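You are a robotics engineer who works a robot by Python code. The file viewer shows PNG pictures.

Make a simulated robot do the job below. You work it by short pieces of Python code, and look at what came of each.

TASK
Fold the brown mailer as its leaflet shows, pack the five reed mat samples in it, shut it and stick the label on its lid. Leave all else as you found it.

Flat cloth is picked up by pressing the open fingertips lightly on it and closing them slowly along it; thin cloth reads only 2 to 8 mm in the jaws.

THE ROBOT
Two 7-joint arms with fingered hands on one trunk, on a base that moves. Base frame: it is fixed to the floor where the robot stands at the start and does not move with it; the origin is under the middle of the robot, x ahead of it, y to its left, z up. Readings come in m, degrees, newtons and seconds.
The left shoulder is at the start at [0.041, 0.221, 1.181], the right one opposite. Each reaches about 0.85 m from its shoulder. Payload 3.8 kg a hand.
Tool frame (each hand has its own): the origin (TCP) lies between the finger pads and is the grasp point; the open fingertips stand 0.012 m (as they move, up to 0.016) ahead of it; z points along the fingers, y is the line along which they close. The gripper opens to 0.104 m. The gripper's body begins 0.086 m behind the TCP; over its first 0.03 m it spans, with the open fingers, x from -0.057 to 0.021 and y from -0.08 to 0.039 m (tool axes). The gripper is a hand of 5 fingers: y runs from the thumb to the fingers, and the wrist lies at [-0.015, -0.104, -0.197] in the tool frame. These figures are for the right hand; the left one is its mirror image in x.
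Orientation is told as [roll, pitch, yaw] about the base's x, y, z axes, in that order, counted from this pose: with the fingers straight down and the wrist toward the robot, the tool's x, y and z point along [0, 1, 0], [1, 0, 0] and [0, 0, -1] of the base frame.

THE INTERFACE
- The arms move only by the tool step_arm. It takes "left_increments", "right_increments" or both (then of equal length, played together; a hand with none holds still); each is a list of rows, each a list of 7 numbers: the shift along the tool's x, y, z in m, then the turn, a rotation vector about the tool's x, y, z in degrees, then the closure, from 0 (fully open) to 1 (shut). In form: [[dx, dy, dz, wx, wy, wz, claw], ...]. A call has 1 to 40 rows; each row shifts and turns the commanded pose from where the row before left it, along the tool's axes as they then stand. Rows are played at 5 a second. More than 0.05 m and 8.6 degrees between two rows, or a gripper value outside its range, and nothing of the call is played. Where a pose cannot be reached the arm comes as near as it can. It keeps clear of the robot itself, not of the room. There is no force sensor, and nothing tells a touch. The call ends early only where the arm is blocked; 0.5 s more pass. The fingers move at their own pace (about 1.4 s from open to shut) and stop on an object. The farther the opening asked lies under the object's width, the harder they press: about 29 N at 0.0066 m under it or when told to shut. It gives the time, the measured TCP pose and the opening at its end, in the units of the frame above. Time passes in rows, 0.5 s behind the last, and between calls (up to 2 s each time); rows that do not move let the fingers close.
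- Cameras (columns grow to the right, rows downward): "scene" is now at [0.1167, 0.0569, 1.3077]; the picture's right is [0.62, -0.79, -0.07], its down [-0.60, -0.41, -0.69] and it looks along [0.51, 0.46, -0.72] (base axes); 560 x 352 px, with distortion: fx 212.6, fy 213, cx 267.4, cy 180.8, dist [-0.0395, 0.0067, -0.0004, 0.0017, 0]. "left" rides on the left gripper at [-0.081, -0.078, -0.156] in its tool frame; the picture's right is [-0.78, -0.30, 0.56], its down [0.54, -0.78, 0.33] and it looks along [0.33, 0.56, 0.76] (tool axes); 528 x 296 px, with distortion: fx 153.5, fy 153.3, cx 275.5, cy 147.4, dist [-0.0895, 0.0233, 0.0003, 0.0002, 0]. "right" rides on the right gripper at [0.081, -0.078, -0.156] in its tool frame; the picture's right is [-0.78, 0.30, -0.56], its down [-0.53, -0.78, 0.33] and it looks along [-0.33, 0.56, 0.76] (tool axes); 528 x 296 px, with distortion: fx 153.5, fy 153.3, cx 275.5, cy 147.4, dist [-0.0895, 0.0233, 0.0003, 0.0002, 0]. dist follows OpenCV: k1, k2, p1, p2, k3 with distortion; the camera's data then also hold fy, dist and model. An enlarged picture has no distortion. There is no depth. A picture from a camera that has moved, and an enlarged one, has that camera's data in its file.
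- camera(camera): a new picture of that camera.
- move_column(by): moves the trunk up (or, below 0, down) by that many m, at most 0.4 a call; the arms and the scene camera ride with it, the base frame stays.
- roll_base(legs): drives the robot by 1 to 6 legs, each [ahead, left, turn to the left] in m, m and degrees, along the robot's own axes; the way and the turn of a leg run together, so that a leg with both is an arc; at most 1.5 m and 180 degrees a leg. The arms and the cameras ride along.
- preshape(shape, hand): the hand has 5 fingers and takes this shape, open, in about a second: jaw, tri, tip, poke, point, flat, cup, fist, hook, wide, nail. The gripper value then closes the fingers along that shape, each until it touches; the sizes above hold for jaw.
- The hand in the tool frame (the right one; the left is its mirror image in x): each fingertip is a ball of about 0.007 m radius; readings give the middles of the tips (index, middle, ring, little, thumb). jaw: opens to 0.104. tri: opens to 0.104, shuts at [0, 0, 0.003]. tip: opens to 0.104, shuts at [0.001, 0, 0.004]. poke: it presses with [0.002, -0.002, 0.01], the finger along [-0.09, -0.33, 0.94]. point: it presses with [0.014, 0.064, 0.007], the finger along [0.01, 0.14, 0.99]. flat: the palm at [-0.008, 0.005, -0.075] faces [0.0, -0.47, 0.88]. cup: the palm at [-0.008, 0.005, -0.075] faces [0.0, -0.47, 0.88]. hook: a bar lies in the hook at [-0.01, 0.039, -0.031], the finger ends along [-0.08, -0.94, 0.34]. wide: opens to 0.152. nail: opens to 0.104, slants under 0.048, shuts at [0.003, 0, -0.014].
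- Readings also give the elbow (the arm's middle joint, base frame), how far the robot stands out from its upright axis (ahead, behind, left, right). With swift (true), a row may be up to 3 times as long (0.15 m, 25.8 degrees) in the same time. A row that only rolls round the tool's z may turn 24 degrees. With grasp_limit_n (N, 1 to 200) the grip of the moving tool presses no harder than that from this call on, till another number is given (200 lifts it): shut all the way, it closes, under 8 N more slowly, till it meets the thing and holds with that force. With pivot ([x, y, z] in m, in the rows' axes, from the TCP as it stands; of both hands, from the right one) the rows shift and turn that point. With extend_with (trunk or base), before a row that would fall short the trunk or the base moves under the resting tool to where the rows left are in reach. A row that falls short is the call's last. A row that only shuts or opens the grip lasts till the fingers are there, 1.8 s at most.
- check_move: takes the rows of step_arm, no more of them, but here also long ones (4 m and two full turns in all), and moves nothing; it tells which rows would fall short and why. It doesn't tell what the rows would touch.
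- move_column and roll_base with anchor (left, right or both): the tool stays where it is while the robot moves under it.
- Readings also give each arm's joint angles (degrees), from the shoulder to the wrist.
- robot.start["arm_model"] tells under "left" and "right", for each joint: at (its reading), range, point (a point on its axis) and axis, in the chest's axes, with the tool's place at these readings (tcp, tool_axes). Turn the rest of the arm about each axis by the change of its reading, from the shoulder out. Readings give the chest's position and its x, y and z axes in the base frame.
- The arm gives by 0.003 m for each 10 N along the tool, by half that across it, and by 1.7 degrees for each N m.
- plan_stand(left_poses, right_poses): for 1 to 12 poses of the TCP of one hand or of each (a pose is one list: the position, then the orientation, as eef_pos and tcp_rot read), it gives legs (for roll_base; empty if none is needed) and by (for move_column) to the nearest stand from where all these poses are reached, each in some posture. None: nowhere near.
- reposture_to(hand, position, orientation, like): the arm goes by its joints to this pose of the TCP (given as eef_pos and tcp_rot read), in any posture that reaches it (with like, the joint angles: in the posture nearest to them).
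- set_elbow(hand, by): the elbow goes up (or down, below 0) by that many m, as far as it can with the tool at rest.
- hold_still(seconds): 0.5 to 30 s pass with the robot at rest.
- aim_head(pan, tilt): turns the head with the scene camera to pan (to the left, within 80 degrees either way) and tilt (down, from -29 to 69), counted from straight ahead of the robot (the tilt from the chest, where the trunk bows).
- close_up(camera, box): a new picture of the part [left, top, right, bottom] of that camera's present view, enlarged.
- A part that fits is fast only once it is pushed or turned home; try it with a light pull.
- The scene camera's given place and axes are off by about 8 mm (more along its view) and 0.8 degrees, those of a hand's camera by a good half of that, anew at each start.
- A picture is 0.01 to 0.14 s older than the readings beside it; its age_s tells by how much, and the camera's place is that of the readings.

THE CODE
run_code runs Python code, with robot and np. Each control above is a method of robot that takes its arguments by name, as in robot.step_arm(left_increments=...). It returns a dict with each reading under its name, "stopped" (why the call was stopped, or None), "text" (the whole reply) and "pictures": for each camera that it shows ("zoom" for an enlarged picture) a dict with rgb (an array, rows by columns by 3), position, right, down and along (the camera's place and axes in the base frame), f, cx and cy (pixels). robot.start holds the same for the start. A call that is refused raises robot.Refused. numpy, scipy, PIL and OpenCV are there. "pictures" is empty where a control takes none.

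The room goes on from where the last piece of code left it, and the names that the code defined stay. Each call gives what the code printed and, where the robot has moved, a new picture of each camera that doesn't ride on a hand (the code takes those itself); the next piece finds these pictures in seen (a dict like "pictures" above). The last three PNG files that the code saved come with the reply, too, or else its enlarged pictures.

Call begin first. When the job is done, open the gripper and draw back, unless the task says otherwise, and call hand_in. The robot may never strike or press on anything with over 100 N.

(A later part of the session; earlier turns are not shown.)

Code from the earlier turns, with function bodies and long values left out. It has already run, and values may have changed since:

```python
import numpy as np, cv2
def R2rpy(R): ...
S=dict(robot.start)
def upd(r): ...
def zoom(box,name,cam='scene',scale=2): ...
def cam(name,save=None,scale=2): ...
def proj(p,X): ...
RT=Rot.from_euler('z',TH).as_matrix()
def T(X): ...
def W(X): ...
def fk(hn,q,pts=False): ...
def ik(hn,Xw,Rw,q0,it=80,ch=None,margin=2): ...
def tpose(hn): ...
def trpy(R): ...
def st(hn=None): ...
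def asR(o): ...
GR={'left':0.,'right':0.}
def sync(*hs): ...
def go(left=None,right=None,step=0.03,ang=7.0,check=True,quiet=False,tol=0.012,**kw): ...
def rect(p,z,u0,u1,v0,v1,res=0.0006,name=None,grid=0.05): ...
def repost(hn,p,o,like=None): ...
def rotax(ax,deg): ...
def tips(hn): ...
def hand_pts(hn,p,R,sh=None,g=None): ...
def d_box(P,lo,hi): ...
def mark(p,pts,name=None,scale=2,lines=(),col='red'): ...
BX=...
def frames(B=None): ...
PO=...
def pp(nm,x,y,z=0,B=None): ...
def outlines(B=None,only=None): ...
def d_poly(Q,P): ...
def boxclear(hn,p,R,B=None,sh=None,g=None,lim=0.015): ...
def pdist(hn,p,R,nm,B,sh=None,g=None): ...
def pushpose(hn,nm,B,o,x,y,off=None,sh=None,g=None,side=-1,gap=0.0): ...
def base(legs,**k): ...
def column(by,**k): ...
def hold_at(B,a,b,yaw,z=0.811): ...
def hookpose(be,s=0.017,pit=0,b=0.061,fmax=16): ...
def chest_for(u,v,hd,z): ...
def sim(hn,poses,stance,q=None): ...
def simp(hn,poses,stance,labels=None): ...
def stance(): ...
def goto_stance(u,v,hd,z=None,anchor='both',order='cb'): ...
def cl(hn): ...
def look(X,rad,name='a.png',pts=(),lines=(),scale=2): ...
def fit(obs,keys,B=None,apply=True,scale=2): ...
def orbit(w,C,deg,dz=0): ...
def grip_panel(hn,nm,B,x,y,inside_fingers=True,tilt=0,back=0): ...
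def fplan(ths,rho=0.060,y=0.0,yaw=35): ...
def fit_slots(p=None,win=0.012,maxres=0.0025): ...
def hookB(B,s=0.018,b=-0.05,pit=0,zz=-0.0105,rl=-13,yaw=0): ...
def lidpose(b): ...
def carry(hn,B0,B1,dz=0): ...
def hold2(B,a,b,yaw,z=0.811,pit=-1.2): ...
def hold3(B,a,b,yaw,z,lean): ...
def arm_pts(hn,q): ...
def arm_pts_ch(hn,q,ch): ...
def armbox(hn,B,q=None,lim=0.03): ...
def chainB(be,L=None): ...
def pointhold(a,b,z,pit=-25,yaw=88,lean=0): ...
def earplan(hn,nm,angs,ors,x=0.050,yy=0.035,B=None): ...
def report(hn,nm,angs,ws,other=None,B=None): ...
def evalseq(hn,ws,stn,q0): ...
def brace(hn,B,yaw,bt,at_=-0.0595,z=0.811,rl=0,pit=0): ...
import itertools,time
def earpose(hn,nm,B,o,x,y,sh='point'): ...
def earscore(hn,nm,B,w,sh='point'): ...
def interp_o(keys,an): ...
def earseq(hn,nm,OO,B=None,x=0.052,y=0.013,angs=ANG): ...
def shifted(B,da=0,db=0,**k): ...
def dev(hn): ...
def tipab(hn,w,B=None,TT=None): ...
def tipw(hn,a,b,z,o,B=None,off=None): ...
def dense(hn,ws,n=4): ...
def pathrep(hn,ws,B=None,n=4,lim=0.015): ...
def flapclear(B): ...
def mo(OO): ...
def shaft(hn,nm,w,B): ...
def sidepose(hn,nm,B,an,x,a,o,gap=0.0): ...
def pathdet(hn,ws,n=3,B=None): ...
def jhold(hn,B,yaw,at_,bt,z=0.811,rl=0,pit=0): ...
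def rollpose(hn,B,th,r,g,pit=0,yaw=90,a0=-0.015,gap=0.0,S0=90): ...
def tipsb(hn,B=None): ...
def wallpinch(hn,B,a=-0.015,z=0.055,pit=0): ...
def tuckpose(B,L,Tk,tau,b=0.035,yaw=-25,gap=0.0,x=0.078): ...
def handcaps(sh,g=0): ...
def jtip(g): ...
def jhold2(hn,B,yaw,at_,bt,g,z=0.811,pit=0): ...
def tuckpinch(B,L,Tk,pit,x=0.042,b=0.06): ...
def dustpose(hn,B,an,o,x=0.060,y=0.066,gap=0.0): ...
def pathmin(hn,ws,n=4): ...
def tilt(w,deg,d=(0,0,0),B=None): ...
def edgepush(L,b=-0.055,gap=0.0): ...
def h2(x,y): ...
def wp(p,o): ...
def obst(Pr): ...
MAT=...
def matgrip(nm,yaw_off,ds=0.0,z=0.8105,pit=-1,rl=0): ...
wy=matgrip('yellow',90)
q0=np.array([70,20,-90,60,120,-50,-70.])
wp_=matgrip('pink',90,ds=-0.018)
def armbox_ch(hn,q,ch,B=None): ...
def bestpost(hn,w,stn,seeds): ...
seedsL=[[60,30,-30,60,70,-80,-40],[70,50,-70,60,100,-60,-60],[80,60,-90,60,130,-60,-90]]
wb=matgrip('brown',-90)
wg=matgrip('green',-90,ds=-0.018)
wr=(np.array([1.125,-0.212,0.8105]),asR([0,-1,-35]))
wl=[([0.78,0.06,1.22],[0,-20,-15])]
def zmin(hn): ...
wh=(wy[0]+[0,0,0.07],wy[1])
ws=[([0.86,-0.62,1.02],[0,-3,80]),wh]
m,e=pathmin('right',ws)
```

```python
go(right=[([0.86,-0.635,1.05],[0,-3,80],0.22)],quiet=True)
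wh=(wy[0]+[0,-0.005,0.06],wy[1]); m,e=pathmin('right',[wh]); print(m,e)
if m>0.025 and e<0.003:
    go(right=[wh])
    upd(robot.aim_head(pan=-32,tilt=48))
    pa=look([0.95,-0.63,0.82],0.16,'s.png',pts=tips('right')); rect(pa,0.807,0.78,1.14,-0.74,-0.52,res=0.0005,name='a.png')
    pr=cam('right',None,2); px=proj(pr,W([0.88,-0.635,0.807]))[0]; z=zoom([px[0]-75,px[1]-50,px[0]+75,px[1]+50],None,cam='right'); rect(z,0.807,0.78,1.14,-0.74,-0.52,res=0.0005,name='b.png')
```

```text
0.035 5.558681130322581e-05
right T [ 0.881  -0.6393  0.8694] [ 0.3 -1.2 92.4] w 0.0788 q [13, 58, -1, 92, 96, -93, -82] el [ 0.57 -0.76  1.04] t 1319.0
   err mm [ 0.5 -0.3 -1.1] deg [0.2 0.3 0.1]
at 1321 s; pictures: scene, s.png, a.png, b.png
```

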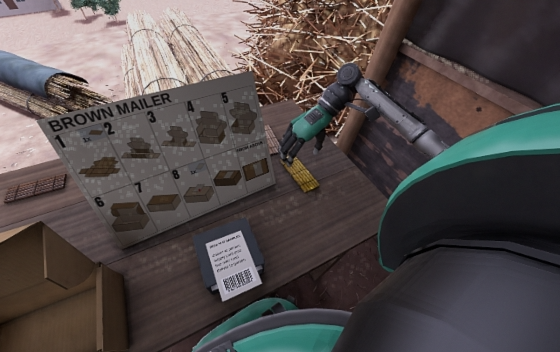

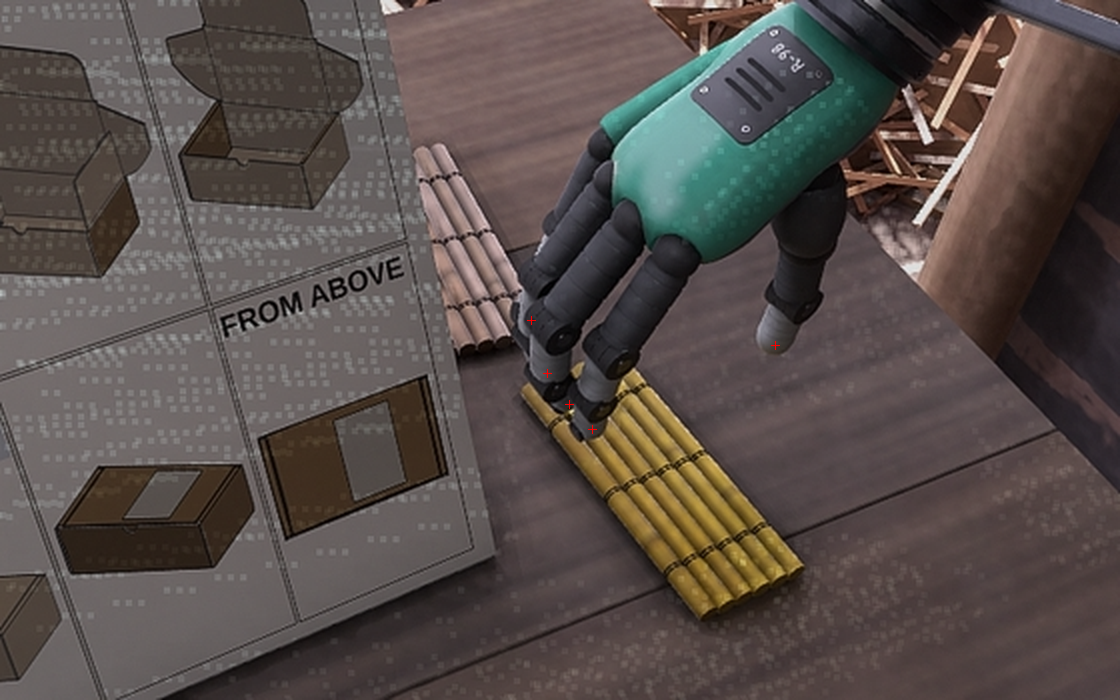

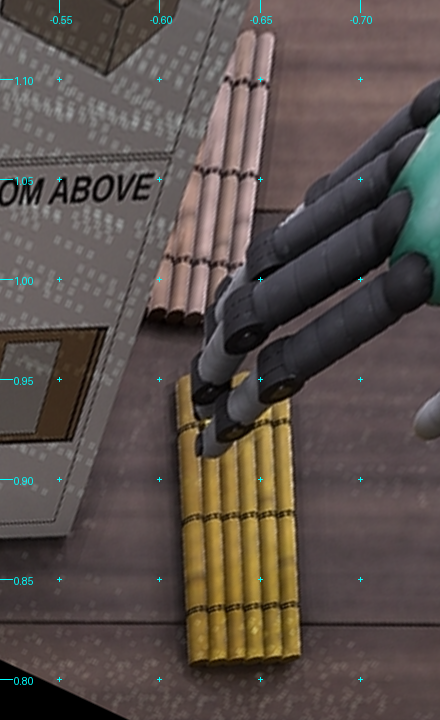

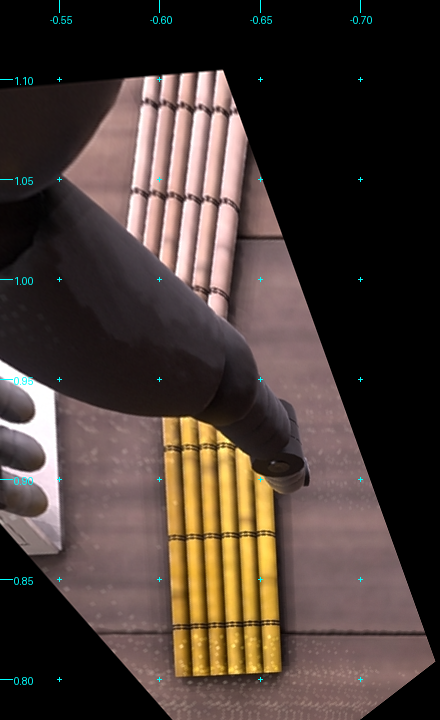

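```python
MAT['yellow']=(0.879,-0.636,2.3); wy=matgrip('yellow',90,z=0.8112)
go(right=[(wy[0]+[0,0,0.015],wy[1]),(*wy,None,3)],step=0.02); print(tips('right').round(4).tolist())
go(right=[(*wy,0.4,3),(*wy,1.0,6)],grasp_limit_n=10); print(tips('right').round(4).tolist())
look([0.88,-0.635,0.82],0.08,'s.png')
```

```text
right T [ 0.8781 -0.6343  0.8119] [ 0.2 -1.  92.5] w 0.0792 q [11, 54, -4, 88, 92, -89, -87] el [ 0.57 -0.75  1.02] t 1324.6
   err mm [-0.9  1.7  0.7] deg [-0.   0.2  0.2]
[[0.8701, -0.5873, 0.8097], [0.8864, -0.5862, 0.8087], [0.9026, -0.5849, 0.8116], [0.9181, -0.584, 0.8276], [0.8804, -0.6827, 0.8084]]
right T [ 0.8785 -0.6357  0.8132] [ 0.3 -0.9 92.5] w 0.049 q [11, 54, -4, 88, 92, -89, -87] el [ 0.57 -0.75  1.02] t 1326.6
   err mm [-0.5  0.3  2. ] deg [-0.1  0.3  0.2]
[[0.8706, -0.6044, 0.8099], [0.8877, -0.6028, 0.8098], [0.9042, -0.6034, 0.8142], [0.9199, -0.6053, 0.8252], [0.8803, -0.6685, 0.8094]]
at 1327 s; pictures: scene, s.png
```

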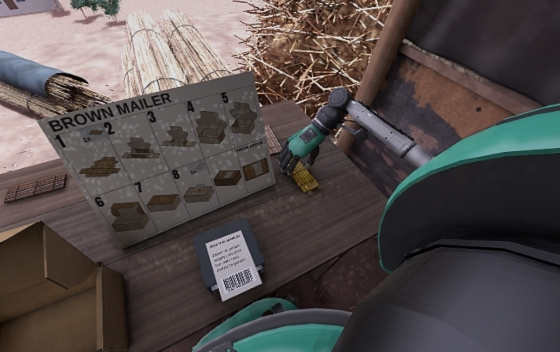

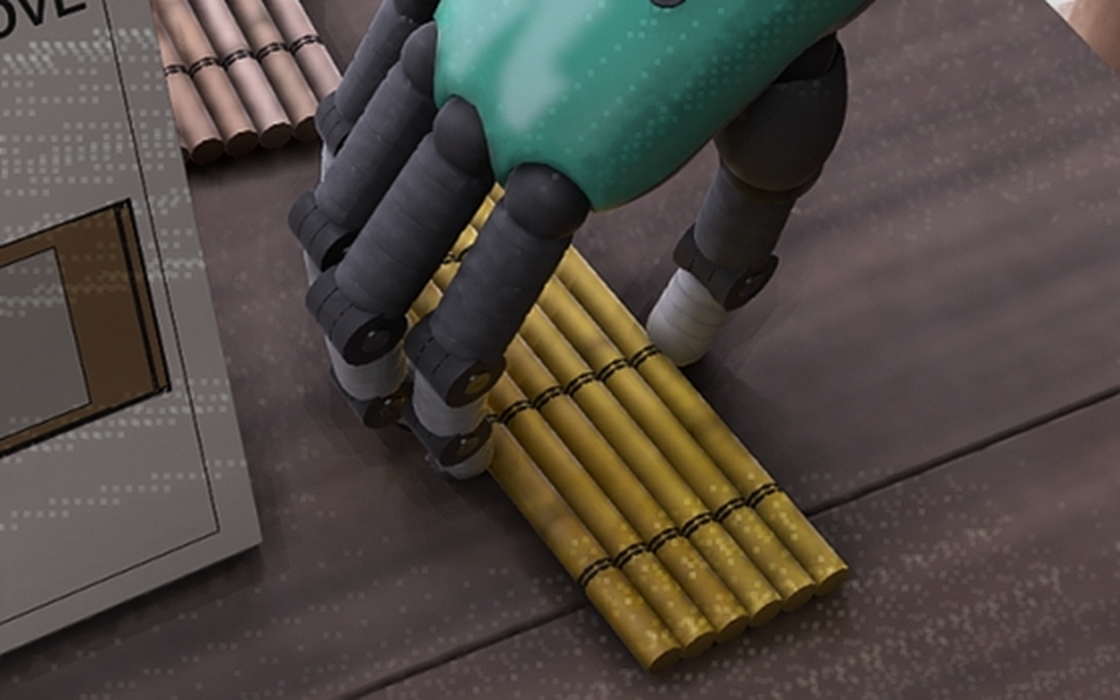

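```python
go(right=[(wy[0]+[0,0,0.02],wy[1],None,4)]); print(tips('right').round(4).tolist())
look([0.88,-0.635,0.83],0.09,'s.png')
```

```text
right T [ 0.8795 -0.6346  0.831 ] [ 0.2 -1.1 92.6] w 0.0489 q [11, 56, -4, 90, 94, -90, -85] el [ 0.57 -0.75  1.03] t 1329.8
   err mm [ 0.5  1.4 -0.2] deg [0.1 0.2 0.3]
[[0.8716, -0.6034, 0.8278], [0.8886, -0.6017, 0.8277], [0.9052, -0.6023, 0.8322], [0.9196, -0.6051, 0.8441], [0.8814, -0.6674, 0.8271]]
at 1330 s; pictures: scene, s.png
```

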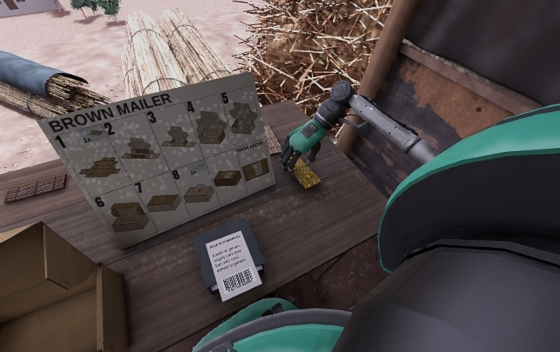

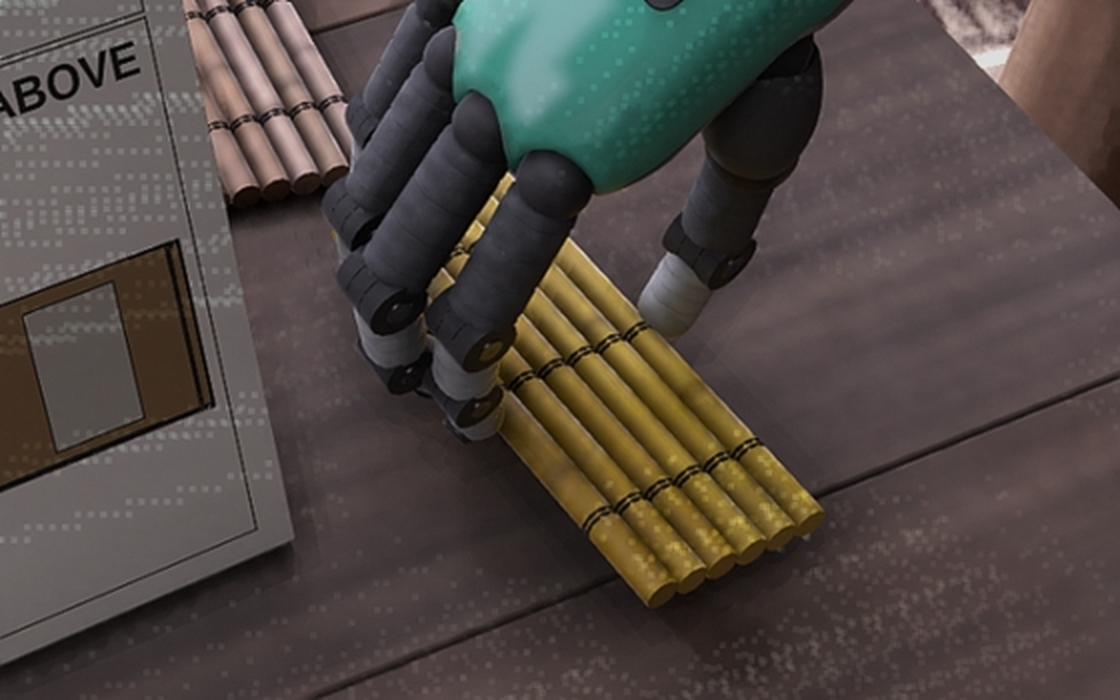

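```python
go(right=[(wy[0]+[-0.02,-0.005,0.08],wy[1]),(wy[0]+[-0.07,-0.005,0.15],wy[1])],step=0.02,quiet=True)
def matclear(hn,w,B=None,ds=0.0):
    xs,ys=np.meshgrid(np.linspace(-0.072,0.072,9)+ds,[-0.028,0,0.028]); P=w[0]+np.c_[xs.ravel(),ys.ravel(),np.full(xs.size,0.0075)]@asR(w[1]).T; F=frames(B); o={}
    for k in('F','B','L','Tk','DL','DR','SL3','SR3'):
        d=(d_poly((P-F[k][:3,3])@F[k][:3,:3],PO[k])-0.005).min()
        if d<0.02: o[k]=round(d*1000)
    return o
def placepath(n,a=0.0,b=0.0,yaw=0):
    zt=0.0132+n*0.0095; y=BX['yaw']+yaw
    return [(pp('base',-0.11,b,0.135),asR([0,-12,y])),(pp('base',-0.018,b,0.125),asR([0,-10,y])),(pp('base',a-0.004,b,max(0.075,zt+0.025)),asR([0,-4,y])),(pp('base',a,b,zt+0.002),asR([0,-1,y]))]
GR['right']=0.5
for w in placepath(0): print(boxclear('right',*w,lim=0.02),matclear('right',w))
GR['right']=1.0
for stn in((0.25,-0.15,0,1.2),(0.25,-0.17,10,1.25),(0.3,-0.2,15,1.25),(0.3,-0.15,10,1.3)):
    print(stn,[(q.round(0).astype(int).tolist(),round(float(e),3)) for q,e,k,d in sim('right',placepath(0)[::3],stn,np.array([50,20,-70,100,20,-70,60.]))])
```

```text
{} {}
{} {}
{} {}
{'base': (2, (0, -34, 3))} {}
(0.25, -0.15, 0, 1.2) [([53, -2, -79, 110, -3, -112, 79], 0.0), ([52, -2, -73, 80, 7, -85, 73], 0.0)]
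(0.25, -0.17, 10, 1.25) [([47, 5, -79, 107, -6, -109, 85], 0.0), ([47, 3, -72, 75, 5, -80, 79], 0.0)]
(0.3, -0.2, 15, 1.25) [([31, -3, -72, 107, -26, -113, 76], 0.0), ([33, 0, -60, 82, -11, -87, 75], 0.0)]
(0.3, -0.15, 10, 1.3) [([37, 8, -84, 109, -13, -108, 89], 0.0), ([39, 7, -77, 79, 0, -79, 85], 0.0)]
at 1334 s; pictures: scene
```

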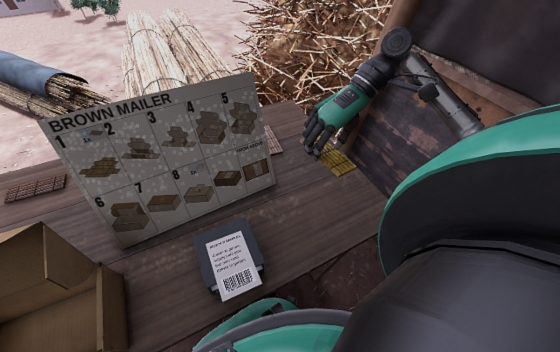

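```python
column(0.055); base([[-0.22,0,0]]); sync(); print(cl('left'),cl('right'))
u0,v0,h0,_=stance(); d=rotax([0,0,1],-h0)@[0.22-u0,-0.17-v0,0]
base([[float(d[0]),float(d[1]),0]]); sync(); print(stance(),cl('left'),cl('right')); st()
upd(robot.aim_head(pan=8,tilt=48))
pa=look([0.73,0,0.88],0.22,'b.png',lines=outlines(only=['L','Tk','F','base']))
```

```text
col None [ 0.432 -0.304  1.249] [-0.32, 0.136]
base None [ 0.227 -0.323  0.   ] 4.8
{} {}
base None [ 0.22  -0.165  0.   ] 4.7
(np.float64(0.22049603458371278), np.float64(-0.16538182709372323), 4.699999999999999, 1.2486) {} {}
left T [0.6127 0.1292 1.2492] [  0.2 -20.  -10.3] w 0.0954 q [32, 67, 11, 134, 73, -85, 27] el [0.28 0.33 1.17] t 1341.9
right T [ 0.582  -0.5054  1.0157] [ 0.  -0.8 92.5] w 0.0486 q [-2, 54, 24, 109, 99, -107, -70] el [ 0.3  -0.63  1.09] t 1341.9
at 1343 s; pictures: scene, b.png
```

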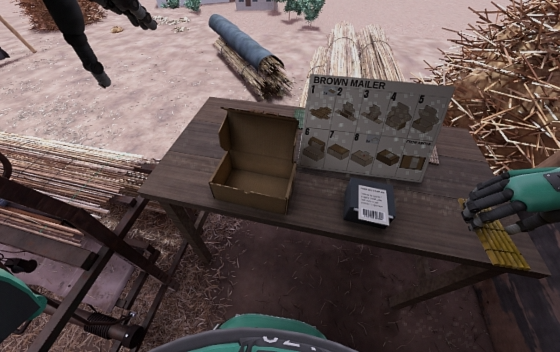

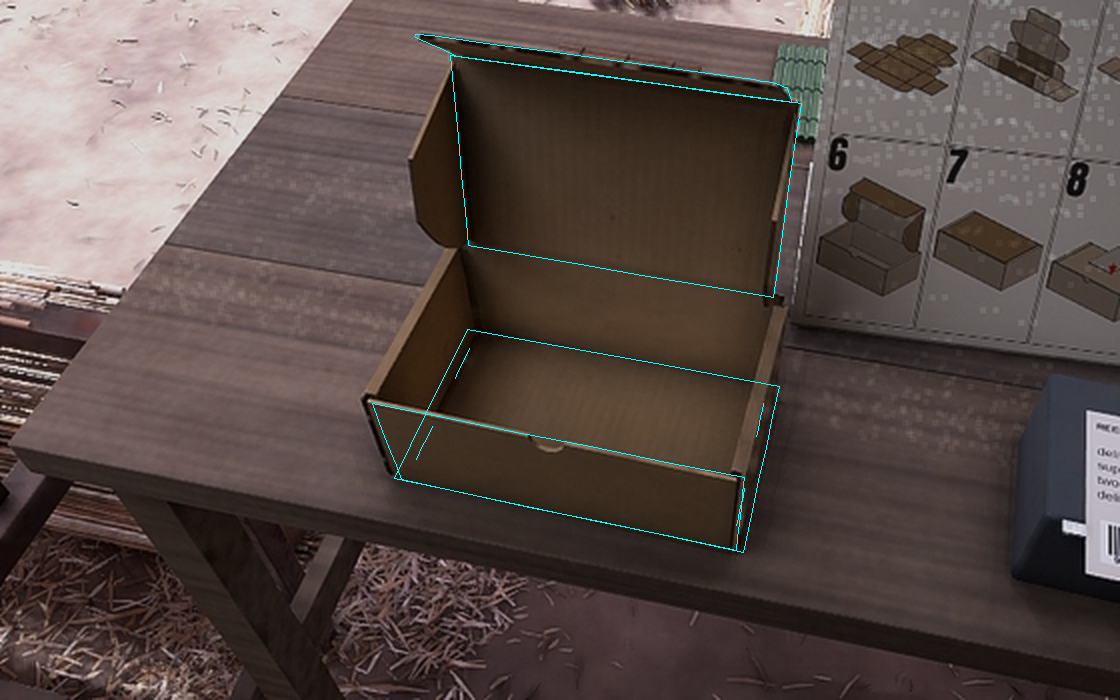

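```python
BX.update(v=BX['v']+0.003,yaw=-1.7)
PP=placepath(0); PP[0]=(PP[0][0]+[0.01,-0.02,0.005],asR([0,-18,10]))
ws=[([0.62,-0.32,1.0],[0,-10,60]),([0.63,-0.15,0.97],[0,-15,30]),PP[0],PP[1]]
pathrep('right',ws); print([matclear('right',(np.array(w[0]),w[1])) for w in dense('right',ws,3)][-6:])
go(right=ws,step=0.03,ang=6)
pa=look([0.72,-0.01,0.88],0.16,'b.png',lines=outlines(only=['F','base']))
```

```text
right {} q [24, -19, -41, 84, -35, -81, 47] emax 0.0002
[{}, {}, {}, {}, {}, {}]
right T [ 0.712  -0.0102  0.9315] [  0.1 -10.   -1.9] w 0.0002 q [41, -6, -58, 84, -14, -89, 64] el [ 0.45 -0.31  1.03] t 1350.7
   err mm [1.2 0.4 2.5] deg [ 0.1 -0.  -0.2]
at 1351 s; pictures: scene, b.png
```

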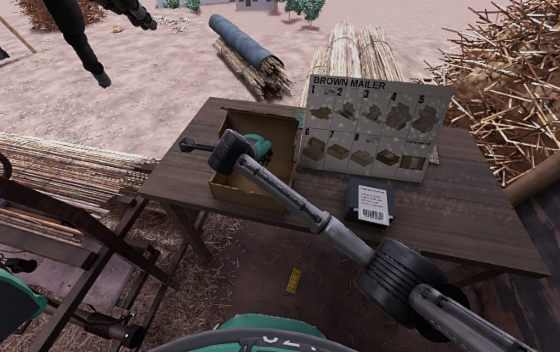

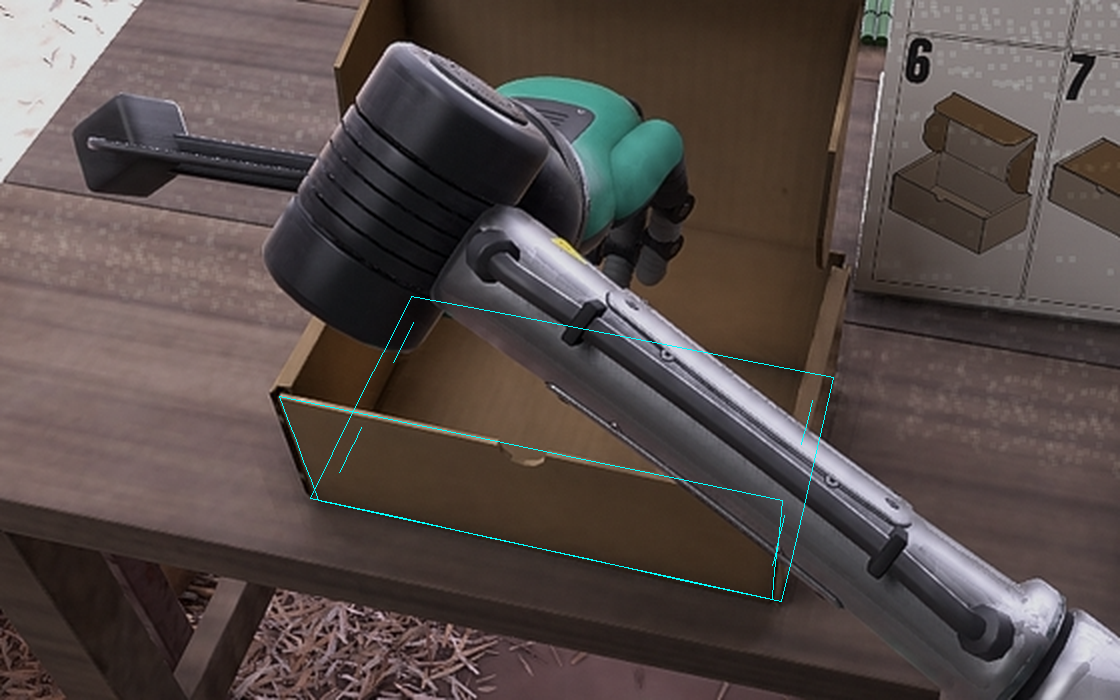

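```python
go(right=[PP[0],([0.62,-0.30,0.99],[0,-15,25])],quiet=True)
upd(robot.aim_head(pan=0,tilt=58))
p0=cam('scene','s0.png',2)
pa=look([0.68,-0.2,0.0],0.25,'a.png'); rect(pa,0.007,0.45,0.95,-0.45,0.05,res=0.0007,name='b.png')
```

```text
Traceback (most recent call last):
  File "code236", line 2, in <module>
    go(right=[PP[0],([0.62,-0.30,0.99],[0,-15,25])],quiet=True)
    ~~^^^^^^^^^^^^^^^^^^^^^^^^^^^^^^^^^^^^^^^^^^^^^^^^^^^^^^^^^
  File "code12", line 24, in go
    raise Short('CHECK (chunk %d): '%i+t)
Short: CHECK (chunk 0): right hand would fall short: row 12, 13 (row 12: joint 4 at its end (1 is at the shoulder); short by 0.01 m and 0.0 degrees; the last pose is in reach with the trunk moved by 0.05 m; with extend_with the robot looks for a place from which the rows are in reach)
right fingertips at the last pose, as now bent (base frame): [[0.687, -0.014, 0.988], [0.698, -0.027, 0.987], [0.711, -0.038, 0.991], [0.722, -0.048, 1.004], [0.686, -0.024, 0.988]]
at 1353 s; pictures: scene
```

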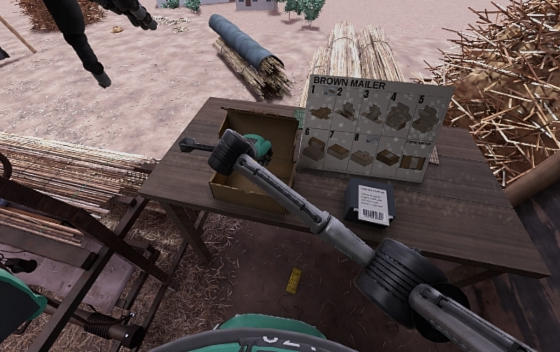

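```python
go(right=[PP[0],([0.66,-0.22,0.99],[0,-15,25]),([0.68,-0.42,1.0],[0,-15,20])],quiet=True)
upd(robot.aim_head(pan=0,tilt=58))
p0=cam('scene','s0.png',2)
pa=look([0.68,-0.2,0.0],0.25,'a.png'); rect(pa,0.007,0.45,0.95,-0.45,0.05,res=0.0007,name='b.png')
for hn,o in(('right',[0,0,80]),('right',[0,-20,60]),('left',[0,0,-100]),('right',[0,0,0])):
    r=robot.plan_stand(**{hn+'_poses':[wp([0.68,-0.19,0.011],o)]}); print(hn,o,r['text'][:200].replace('\n',' '))
```

```text
right [0, 0, 80] legs: None by: None
right [0, -20, 60] legs: None by: None
left [0, 0, -100] legs: None by: None
right [0, 0, 0] legs: None by: None
at 1362 s; pictures: scene, s0.png, a.png, b.png
```

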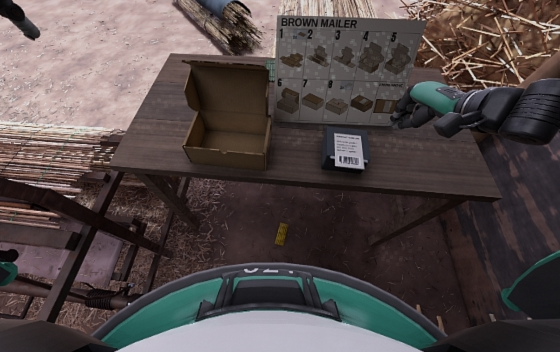

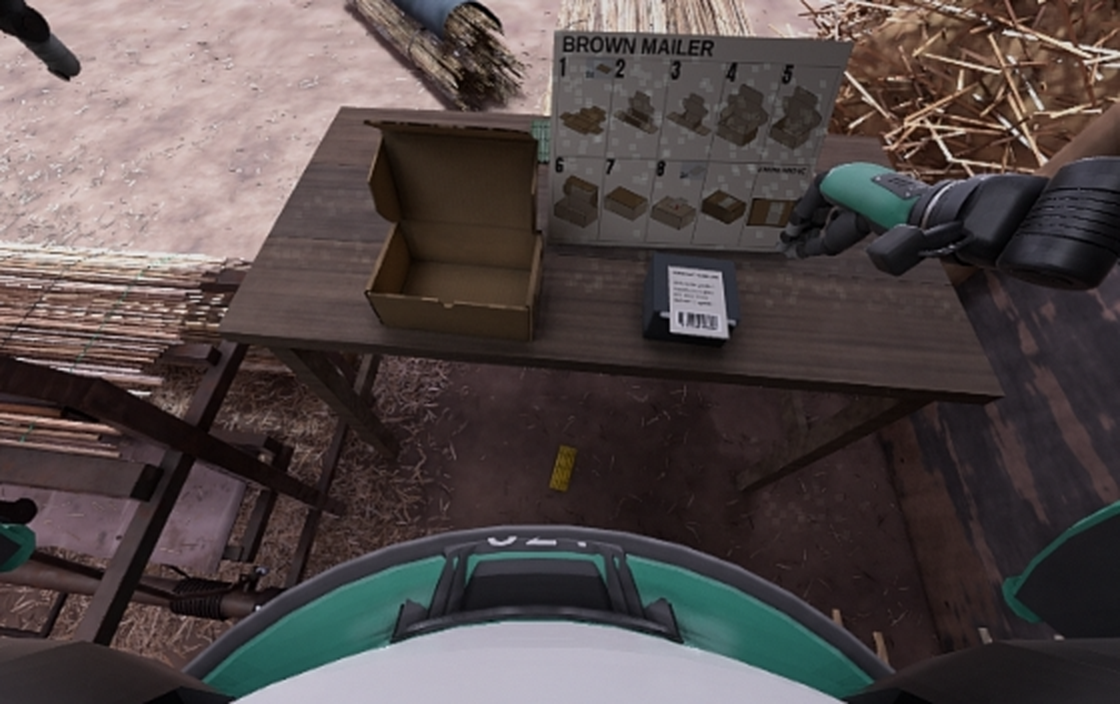

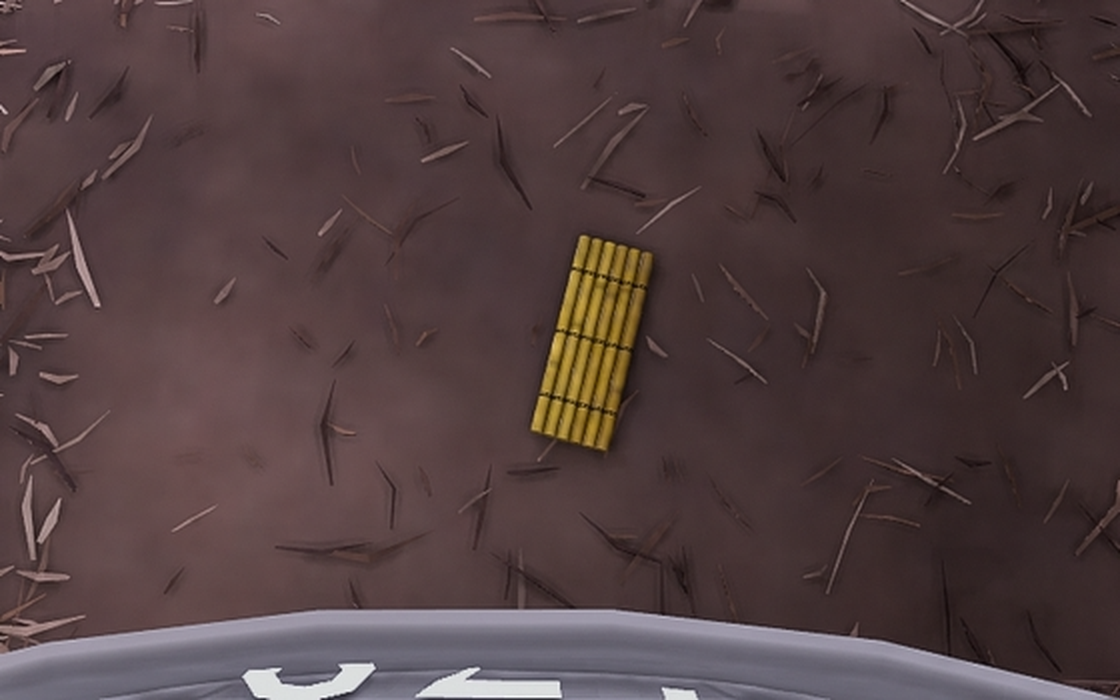

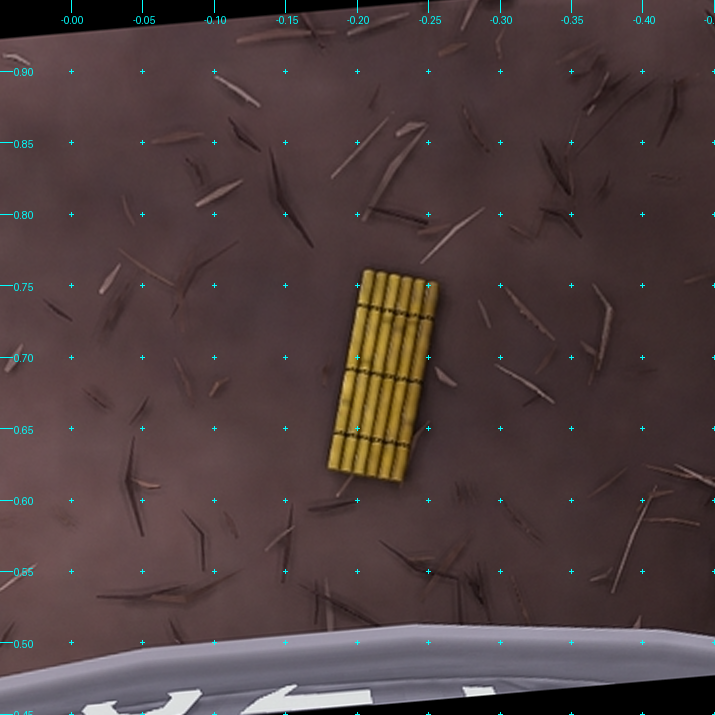

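```python
MAT['yellow']=(0.688,-0.218,-10)
t=time.time()
for z in(0.03,0.06,0.1,0.15,0.2,0.3):
    for o in([0,0,0],[0,28,0],[0,28,80],[0,10,80]):
        r=robot.plan_stand(right_poses=[wp([0.55,-0.35,z],o)]); print(z,o,r['text'][:120].replace('\n',' '))
print(time.time()-t)
print(robot.start['text'][:3000])
```

```text
0.03 [0, 0, 0] legs: None by: None
0.03 [0, 28, 0] legs: None by: None
0.03 [0, 28, 80] legs: None by: None
0.03 [0, 10, 80] legs: None by: None
0.06 [0, 0, 0] legs: None by: None
0.06 [0, 28, 0] legs: None by: None
0.06 [0, 28, 80] legs: None by: None
0.06 [0, 10, 80] legs: None by: None
0.1 [0, 0, 0] legs: None by: None
0.1 [0, 28, 0] legs: [[0.075, 0.0, 0.0]] by: -0.3
0.1 [0, 28, 80] legs: [[0.075, 0.075, 0.0]] by: -0.3
0.1 [0, 10, 80] legs: [[0.0, -0.15, 0.0], [0.0, 0.0, 30.0]] by: -0.3
0.15 [0, 0, 0] legs: [] by: -0.3
0.15 [0, 28, 0] legs: [[0.075, 0.0, 0.0]] by: -0.3
0.15 [0, 28, 80] legs: [[0.075, 0.075, 0.0]] by: -0.3
0.15 [0, 10, 80] legs: [] by: -0.3
0.2 [0, 0, 0] legs: [] by: -0.3
0.2 [0, 28, 0] legs: [] by: -0.3
0.2 [0, 28, 80] legs: [] by: -0.3
0.2 [0, 10, 80] legs: [] by: -0.3
0.3 [0, 0, 0] legs: [] by: -0.3
0.3 [0, 28, 0] legs: [] by: -0.3
0.3 [0, 28, 80] legs: [] by: -0.3
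0.3 [0, 10, 80] legs: [] by: -0.3
6.134952068328857
time_s: 0.0
left_eef_pos: [0.3014, 0.3966, 0.9335]
left_tcp_rot: [-0.1, 0.0, 0.0]
left_grip_width: 0.1037
left_shape: jaw
left_fingertips: [[-0.0058, 0.0586, 0.0037], [0.0113, 0.059, 0.0033], [0.0285, 0.0599, -0.0002], [0.0436, 0.0573, -0.0193], [-0.0001, -0.0585, 0.0027]]
left_joint angles: [-23.3, 23.5, 49.7, 143.8, 53.4, -91.1, -5.2]
left_elbow: [-0.0698, 0.3567, 0.9453]
right_eef_pos: [0.5944, 0.0426, 1.0012]
right_tcp_rot: [0.0, 0.0, 0.0]
right_grip_width: 0.1038
right_shape: jaw
right_fingertips: [[0.0061, 0.0577, 0.003], [-0.0112, 0.0586, 0.0033], [-0.0279, 0.0589, 0.0002], [-0.0425, 0.0567, -0.0189], [-0.0004, -0.059, 0.0021]]
right_joint angles: [96.5, 13.6, -87.5, 79.9, -124.3, 78.1, -110.9]
right_elbow: [0.3292, -0.2622, 1.1843]
trunk travel left (down, up): [-0.256, 0.2]
robot x, y, heading: [0.0048, -0.0009, -0.1]
stands out: [0.671, 0.321, 0.459, 0.325]
chest position: [-0.0, 0.0002, 1.1842]
chest axes: [[0.9943, 0.0, -0.1063], [0.0, 1.0, -0.0001], [0.1063, 0.0001, 0.9943]]
head pan, tilt: [38.3, 41.7]
at 1364 s; pictures: scene
```

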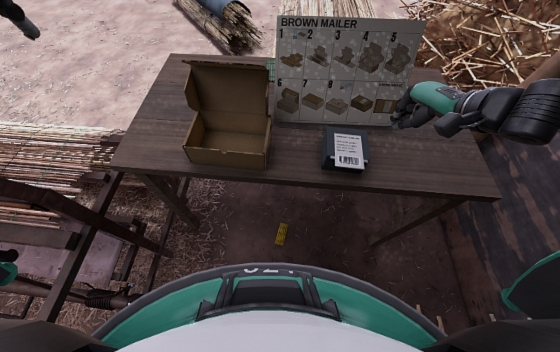

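```python
_obst1=obst
def obst(Pr):
    o=_obst1(Pr); P=Pr[:,:3];r=Pr[:,3]
    o['trestle']=min((d_box(P,[-1.0,-1.1,0.68],[0.33,-0.51,0.80])-r).min(),(d_box(P,[-0.26,-1.1,0],[-0.12,-0.42,0.75])-r).min())
    o['legs']=min((d_box(P,[0.66,0.18,0],[0.78,0.37,0.77])-r).min(),(d_box(P,[0.66,-0.84,0],[0.78,-0.65,0.77])-r).min())
    return o
base([[-0.12,0,0]]); sync()
go(right=[([0.58,-0.30,0.98],[0,-45,0],0.0)],left=[([0.58,0.03,1.0],[0,-45,0])],grasp_limit_n=200)
upd(robot.set_elbow(hand='right',by=-0.25)); upd(robot.set_elbow(hand='left',by=-0.25)); st(); print(S['stands out'],stance())
```

```text
base None [ 0.099 -0.178  0.   ] 4.7
Traceback (most recent call last):
  File "code239", line 9, in <module>
    go(right=[([0.58,-0.30,0.98],[0,-45,0],0.0)],left=[([0.58,0.03,1.0],[0,-45,0])],grasp_limit_n=200)
    ~~^^^^^^^^^^^^^^^^^^^^^^^^^^^^^^^^^^^^^^^^^^^^^^^^^^^^^^^^^^^^^^^^^^^^^^^^^^^^^^^^^^^^^^^^^^^^^^^^
  File "code12", line 24, in go
    raise Short('CHECK (chunk %d): '%i+t)
Short: CHECK (chunk 0): left hand would fall short: row 5 (row 5: joint 4 at its end (1 is at the shoulder); short by 0.028 m and 3.0 degrees; another posture of the arm reaches the last pose; with extend_with the robot looks for a place from which the rows are in reach)
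left fingertips at the last pose, as now bent (base frame): [[0.562, 0.277, 1.038], [0.556, 0.292, 1.038], [0.547, 0.306, 1.04], [0.526, 0.314, 1.051], [0.482, 0.247, 0.957]]
right fingertips at the last pose, as now bent (base frame): [[0.657, -0.03, 0.98], [0.663, -0.046, 0.979], [0.667, -0.061, 0.982], [0.668, -0.078, 0.993], [0.653, -0.038, 0.976]]
at 1368 s; pictures: scene
```

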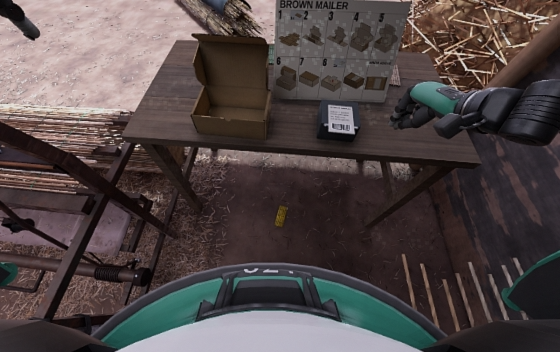

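```python
import inspect
from PIL import Image
ims=[]
for pan,tl in[(75,50),(-75,50),(0,69)]:
    upd(robot.aim_head(pan=pan,tilt=tl)); p=cam('scene'); ims.append(p)
for i,p in enumerate(ims):
    lines=[]
    for u in np.arange(-0.6,0.81,0.2): lines.append([[u,v,0] for v in np.linspace(-0.6,0.6,13)])
    try:
        mark(p,[[0.688,-0.218,0.0]],'v%d.png'%i)
    except Exception as e: print(e)
```

```text
at 1376 s; pictures: scene, v0.png, v1.png, v2.png
```

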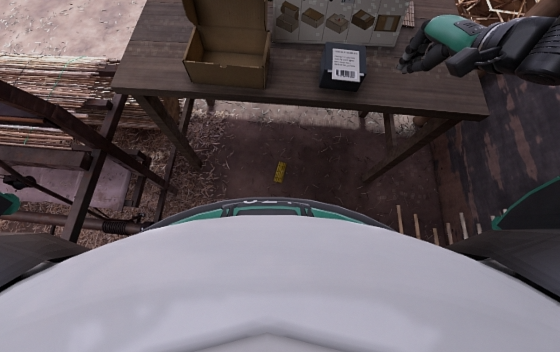

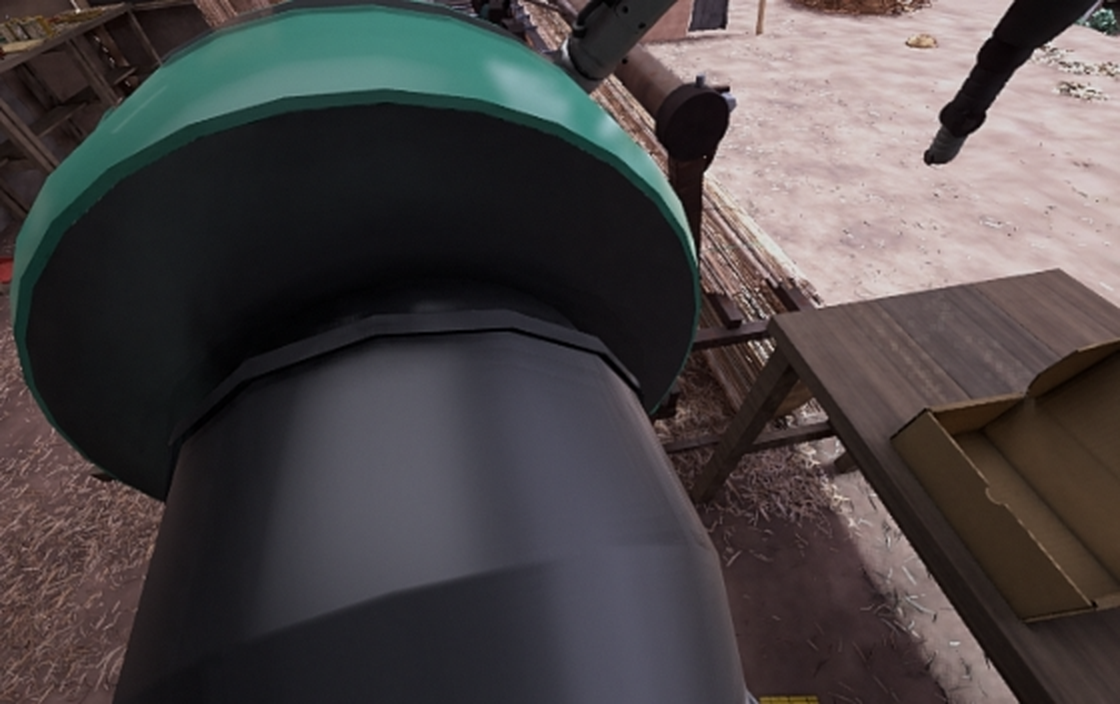

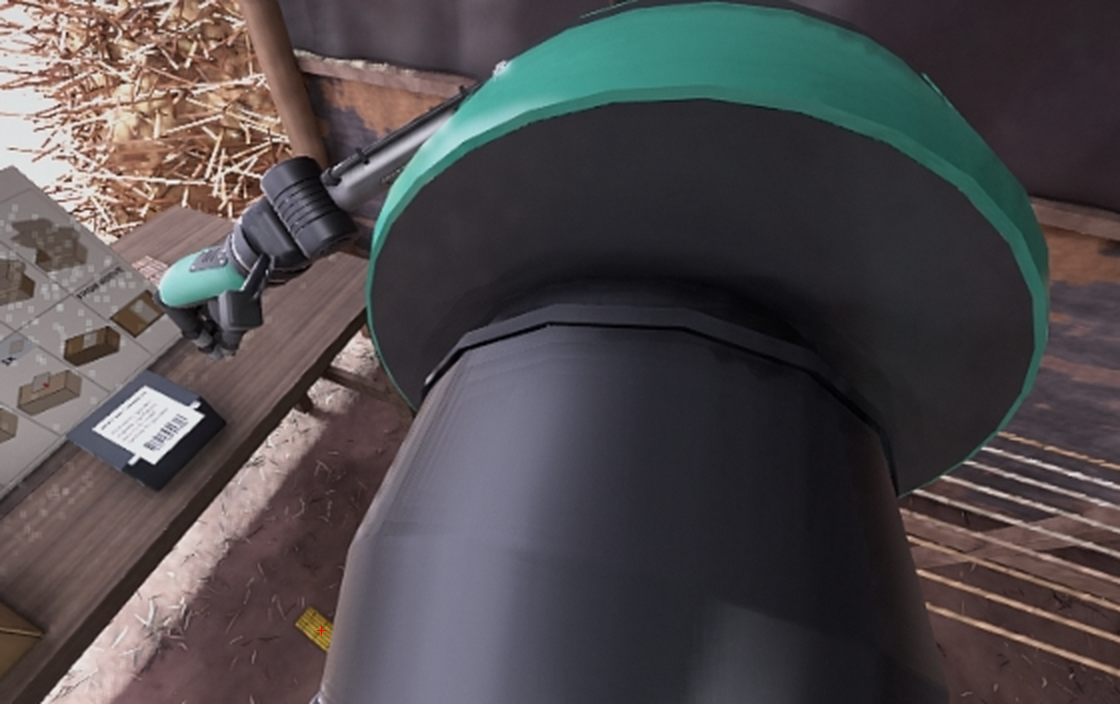

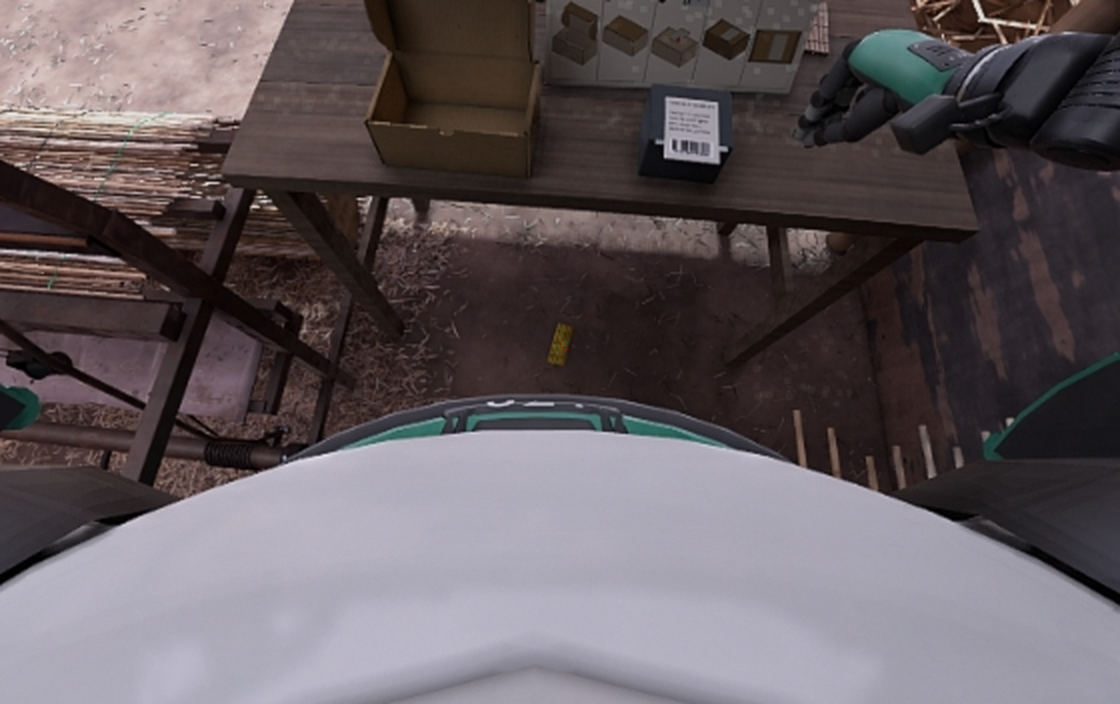

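```python
for hn in('left','right'):
    for q in([0,15,0,100,0,0,0],[-10,15,0,110,0,-30,0],[-10,15,0,110,0,30,0],[0,15,0,2,0,0,0]):
        X,Q,P=fk(hn,q,True); print(hn,q,T(X).round(3),trpy(RT.T@Q) if False else R2rpy(RT.T@Q).round(0),'elb',T(P[3]).round(3),'wr',T(P[5]).round(3))
```

```text
left [0, 15, 0, 100, 0, 0, 0] [0.667 0.143 0.961] [ 28. -57. -20.] elb [0.115 0.119 0.963] wr [0.443 0.14  0.973]
left [-10, 15, 0, 110, 0, -30, 0] [0.583 0.141 0.853] [ 17. -29.  -7.] elb [0.066 0.115 0.964] wr [0.395 0.121 0.973]
left [-10, 15, 0, 110, 0, 30, 0] [0.594 0.085 1.069] [ 89. -75. -87.] elb [0.066 0.115 0.964] wr [0.395 0.121 0.973]
left [0, 15, 0, 2, 0, 0, 0] [0.031 0.24  0.43 ] [19. 36. 16.] elb [0.115 0.119 0.963] wr [0.074 0.201 0.646]
right [0, 15, 0, 100, 0, 0, 0] [ 0.713 -0.403  0.961] [-28. -57.  30.] elb [ 0.165 -0.472  0.963] wr [ 0.493 -0.437  0.973]
right [-10, 15, 0, 110, 0, -30, 0] [ 0.63  -0.415  0.853] [-17. -29.  16.] elb [ 0.116 -0.476  0.964] wr [ 0.442 -0.427  0.973]
right [-10, 15, 0, 110, 0, 30, 0] [ 0.632 -0.358  1.069] [-89. -75.  97.] elb [ 0.116 -0.476  0.964] wr [ 0.442 -0.427  0.973]
right [0, 15, 0, 2, 0, 0, 0] [ 0.104 -0.606  0.43 ] [-19.  36.  -6.] elb [ 0.165 -0.472  0.963] wr [ 0.138 -0.56   0.646]
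at 1376 s; pictures: none, as the robot has not moved
```

```python
upd(robot.aim_head(pan=0,tilt=55))
goto_stance(0.02,-0.14,4.7,None,anchor=None)
def repq(hn,q):
    X,Q=fk(hn,q); return repost(hn,T(X),RT.T@Q,like=q)
QT=[-5,15,0,125,0,-30,0]
for hn in('left','right'):
    X,Q,P=fk(hn,QT,True); print(hn,T(X).round(3),T(P[3]).round(3))
repq('left',QT)
```

```text
base None [ 0.023 -0.141  0.   ] 4.9
left err [0. 0. 0.] [0. 0. 0.] {}
right err [0. 0. 0.] [0. 0. 0.] {}
left T [0.4154 0.1567 1.2495] [  0.1 -20.  -10.3] w 0.0954 q [32, 67, 11, 134, 73, -85, 27] el [0.08 0.36 1.16] t 1381.2
right T [ 0.4805 -0.3909  1.0002] [  0.1 -14.9  19.8] w 0.0002 q [16, 101, -34, 132, 37, -26, 59] el [ 0.1  -0.65  1.29] t 1381.2
left [0.537 0.147 1.032] [0.011 0.155 0.964]
right [ 0.578 -0.339  1.032] [ 0.062 -0.436  0.964]
left T [0.5365 0.1456 1.0325] [ 22.2 -47.4 -13.7] w 0.0954 q [8, 57, -27, 125, -29, -43, 66] el [0.05 0.32 1.08] t 1383.9
at 1384 s; pictures: scene
```

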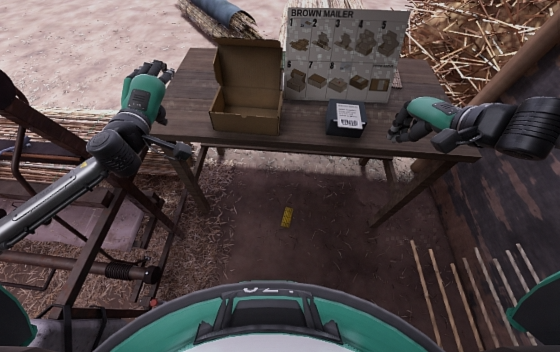

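```python
r=upd(robot.set_elbow(hand='left',by=-0.12)); print(r['stopped']); sync(); st()
repq('right',QT)
r=upd(robot.set_elbow(hand='right',by=-0.15)); print(r['stopped']); sync(); st(); print(S['stands out'])
```

```text
None
left T [0.537  0.1458 1.0324] [ 22.1 -47.6 -13.9] w 0.0954 q [-5, 17, -1, 125, -2, -30, 4] el [0.01 0.16 0.97] t 1387.6
right T [ 0.4817 -0.3916  1.0017] [  0.1 -14.9  19.8] w 0.0002 q [16, 101, -34, 132, 37, -26, 59] el [ 0.1  -0.65  1.29] t 1387.6
right T [ 0.5765 -0.3377  1.0327] [-22.5 -47.6  24. ] w 0.0002 q [-3, 36, -10, 125, -19, -34, 37] el [ 0.08 -0.53  1.01] t 1390.3
None
left T [0.5377 0.1478 1.0311] [ 22.1 -47.6 -13.9] w 0.0954 q [-4, 17, -1, 125, -3, -31, 4] el [0.01 0.17 0.97] t 1391.5
right T [ 0.5765 -0.3374  1.0327] [-22.5 -47.5  24.2] w 0.0002 q [-5, 11, 2, 125, 4, -30, -7] el [ 0.06 -0.42  0.96] t 1391.5
[0.59, 0.35, 0.37, 0.337]
at 1391 s; pictures: scene
```

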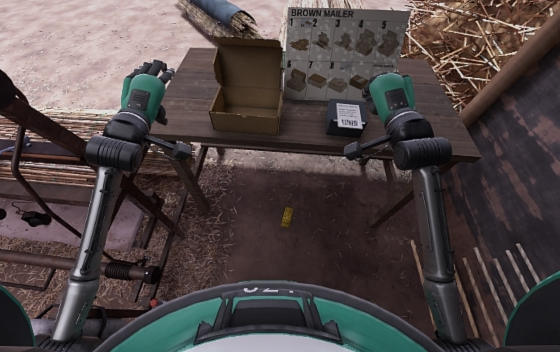

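```python
goto_stance(-0.10,-0.05,0,None,anchor=None)
print(S['stands out'])
r=column(-0.32); st(); print(S['chest position'],S['chest axes'],S['stands out'],S['trunk travel left (down, up)'])
```

```text
base None [-0.102 -0.048  0.   ] 0.4
left err [0. 0. 0.] [0. 0. 0.] {}
right err [0. 0. 0.] [0. 0. 0.] {}
left T [0.4351 0.1939 1.0322] [ 22.2 -47.6 -18.8] w 0.0954 q [-5, 17, -1, 125, -3, -30, 4] el [-0.09  0.26  0.97] t 1395.5
right T [ 0.4343 -0.2902  1.0327] [-22.3 -47.7  19.3] w 0.0002 q [-5, 11, 1, 125, 4, -30, -7] el [-0.09 -0.33  0.96] t 1395.5
[0.589, 0.362, 0.37, 0.337]
col None [ 0.017 -0.048  0.889] [0.0, 0.456]
left T [0.4394 0.1935 0.6086] [ 18.  -37.7 -15.9] w 0.0954 q [-3, 17, 4, 144, -1, -34, 4] el [-0.08  0.26  0.62] t 1400.0
right T [ 0.4405 -0.2903  0.61  ] [-18.1 -37.6  16.2] w 0.0002 q [-3, 14, 5, 144, 2, -33, -2] el [-0.08 -0.34  0.62] t 1400.0
[0.0354, -0.0367, 0.8893] [[0.7833, 0.3503, -0.5135], [-0.4083, 0.9129, 0.0], [0.4688, 0.2097, 0.8581]] [0.6, 0.362, 0.372, 0.352] [0.0, 0.456]
at 1400 s; pictures: scene
```

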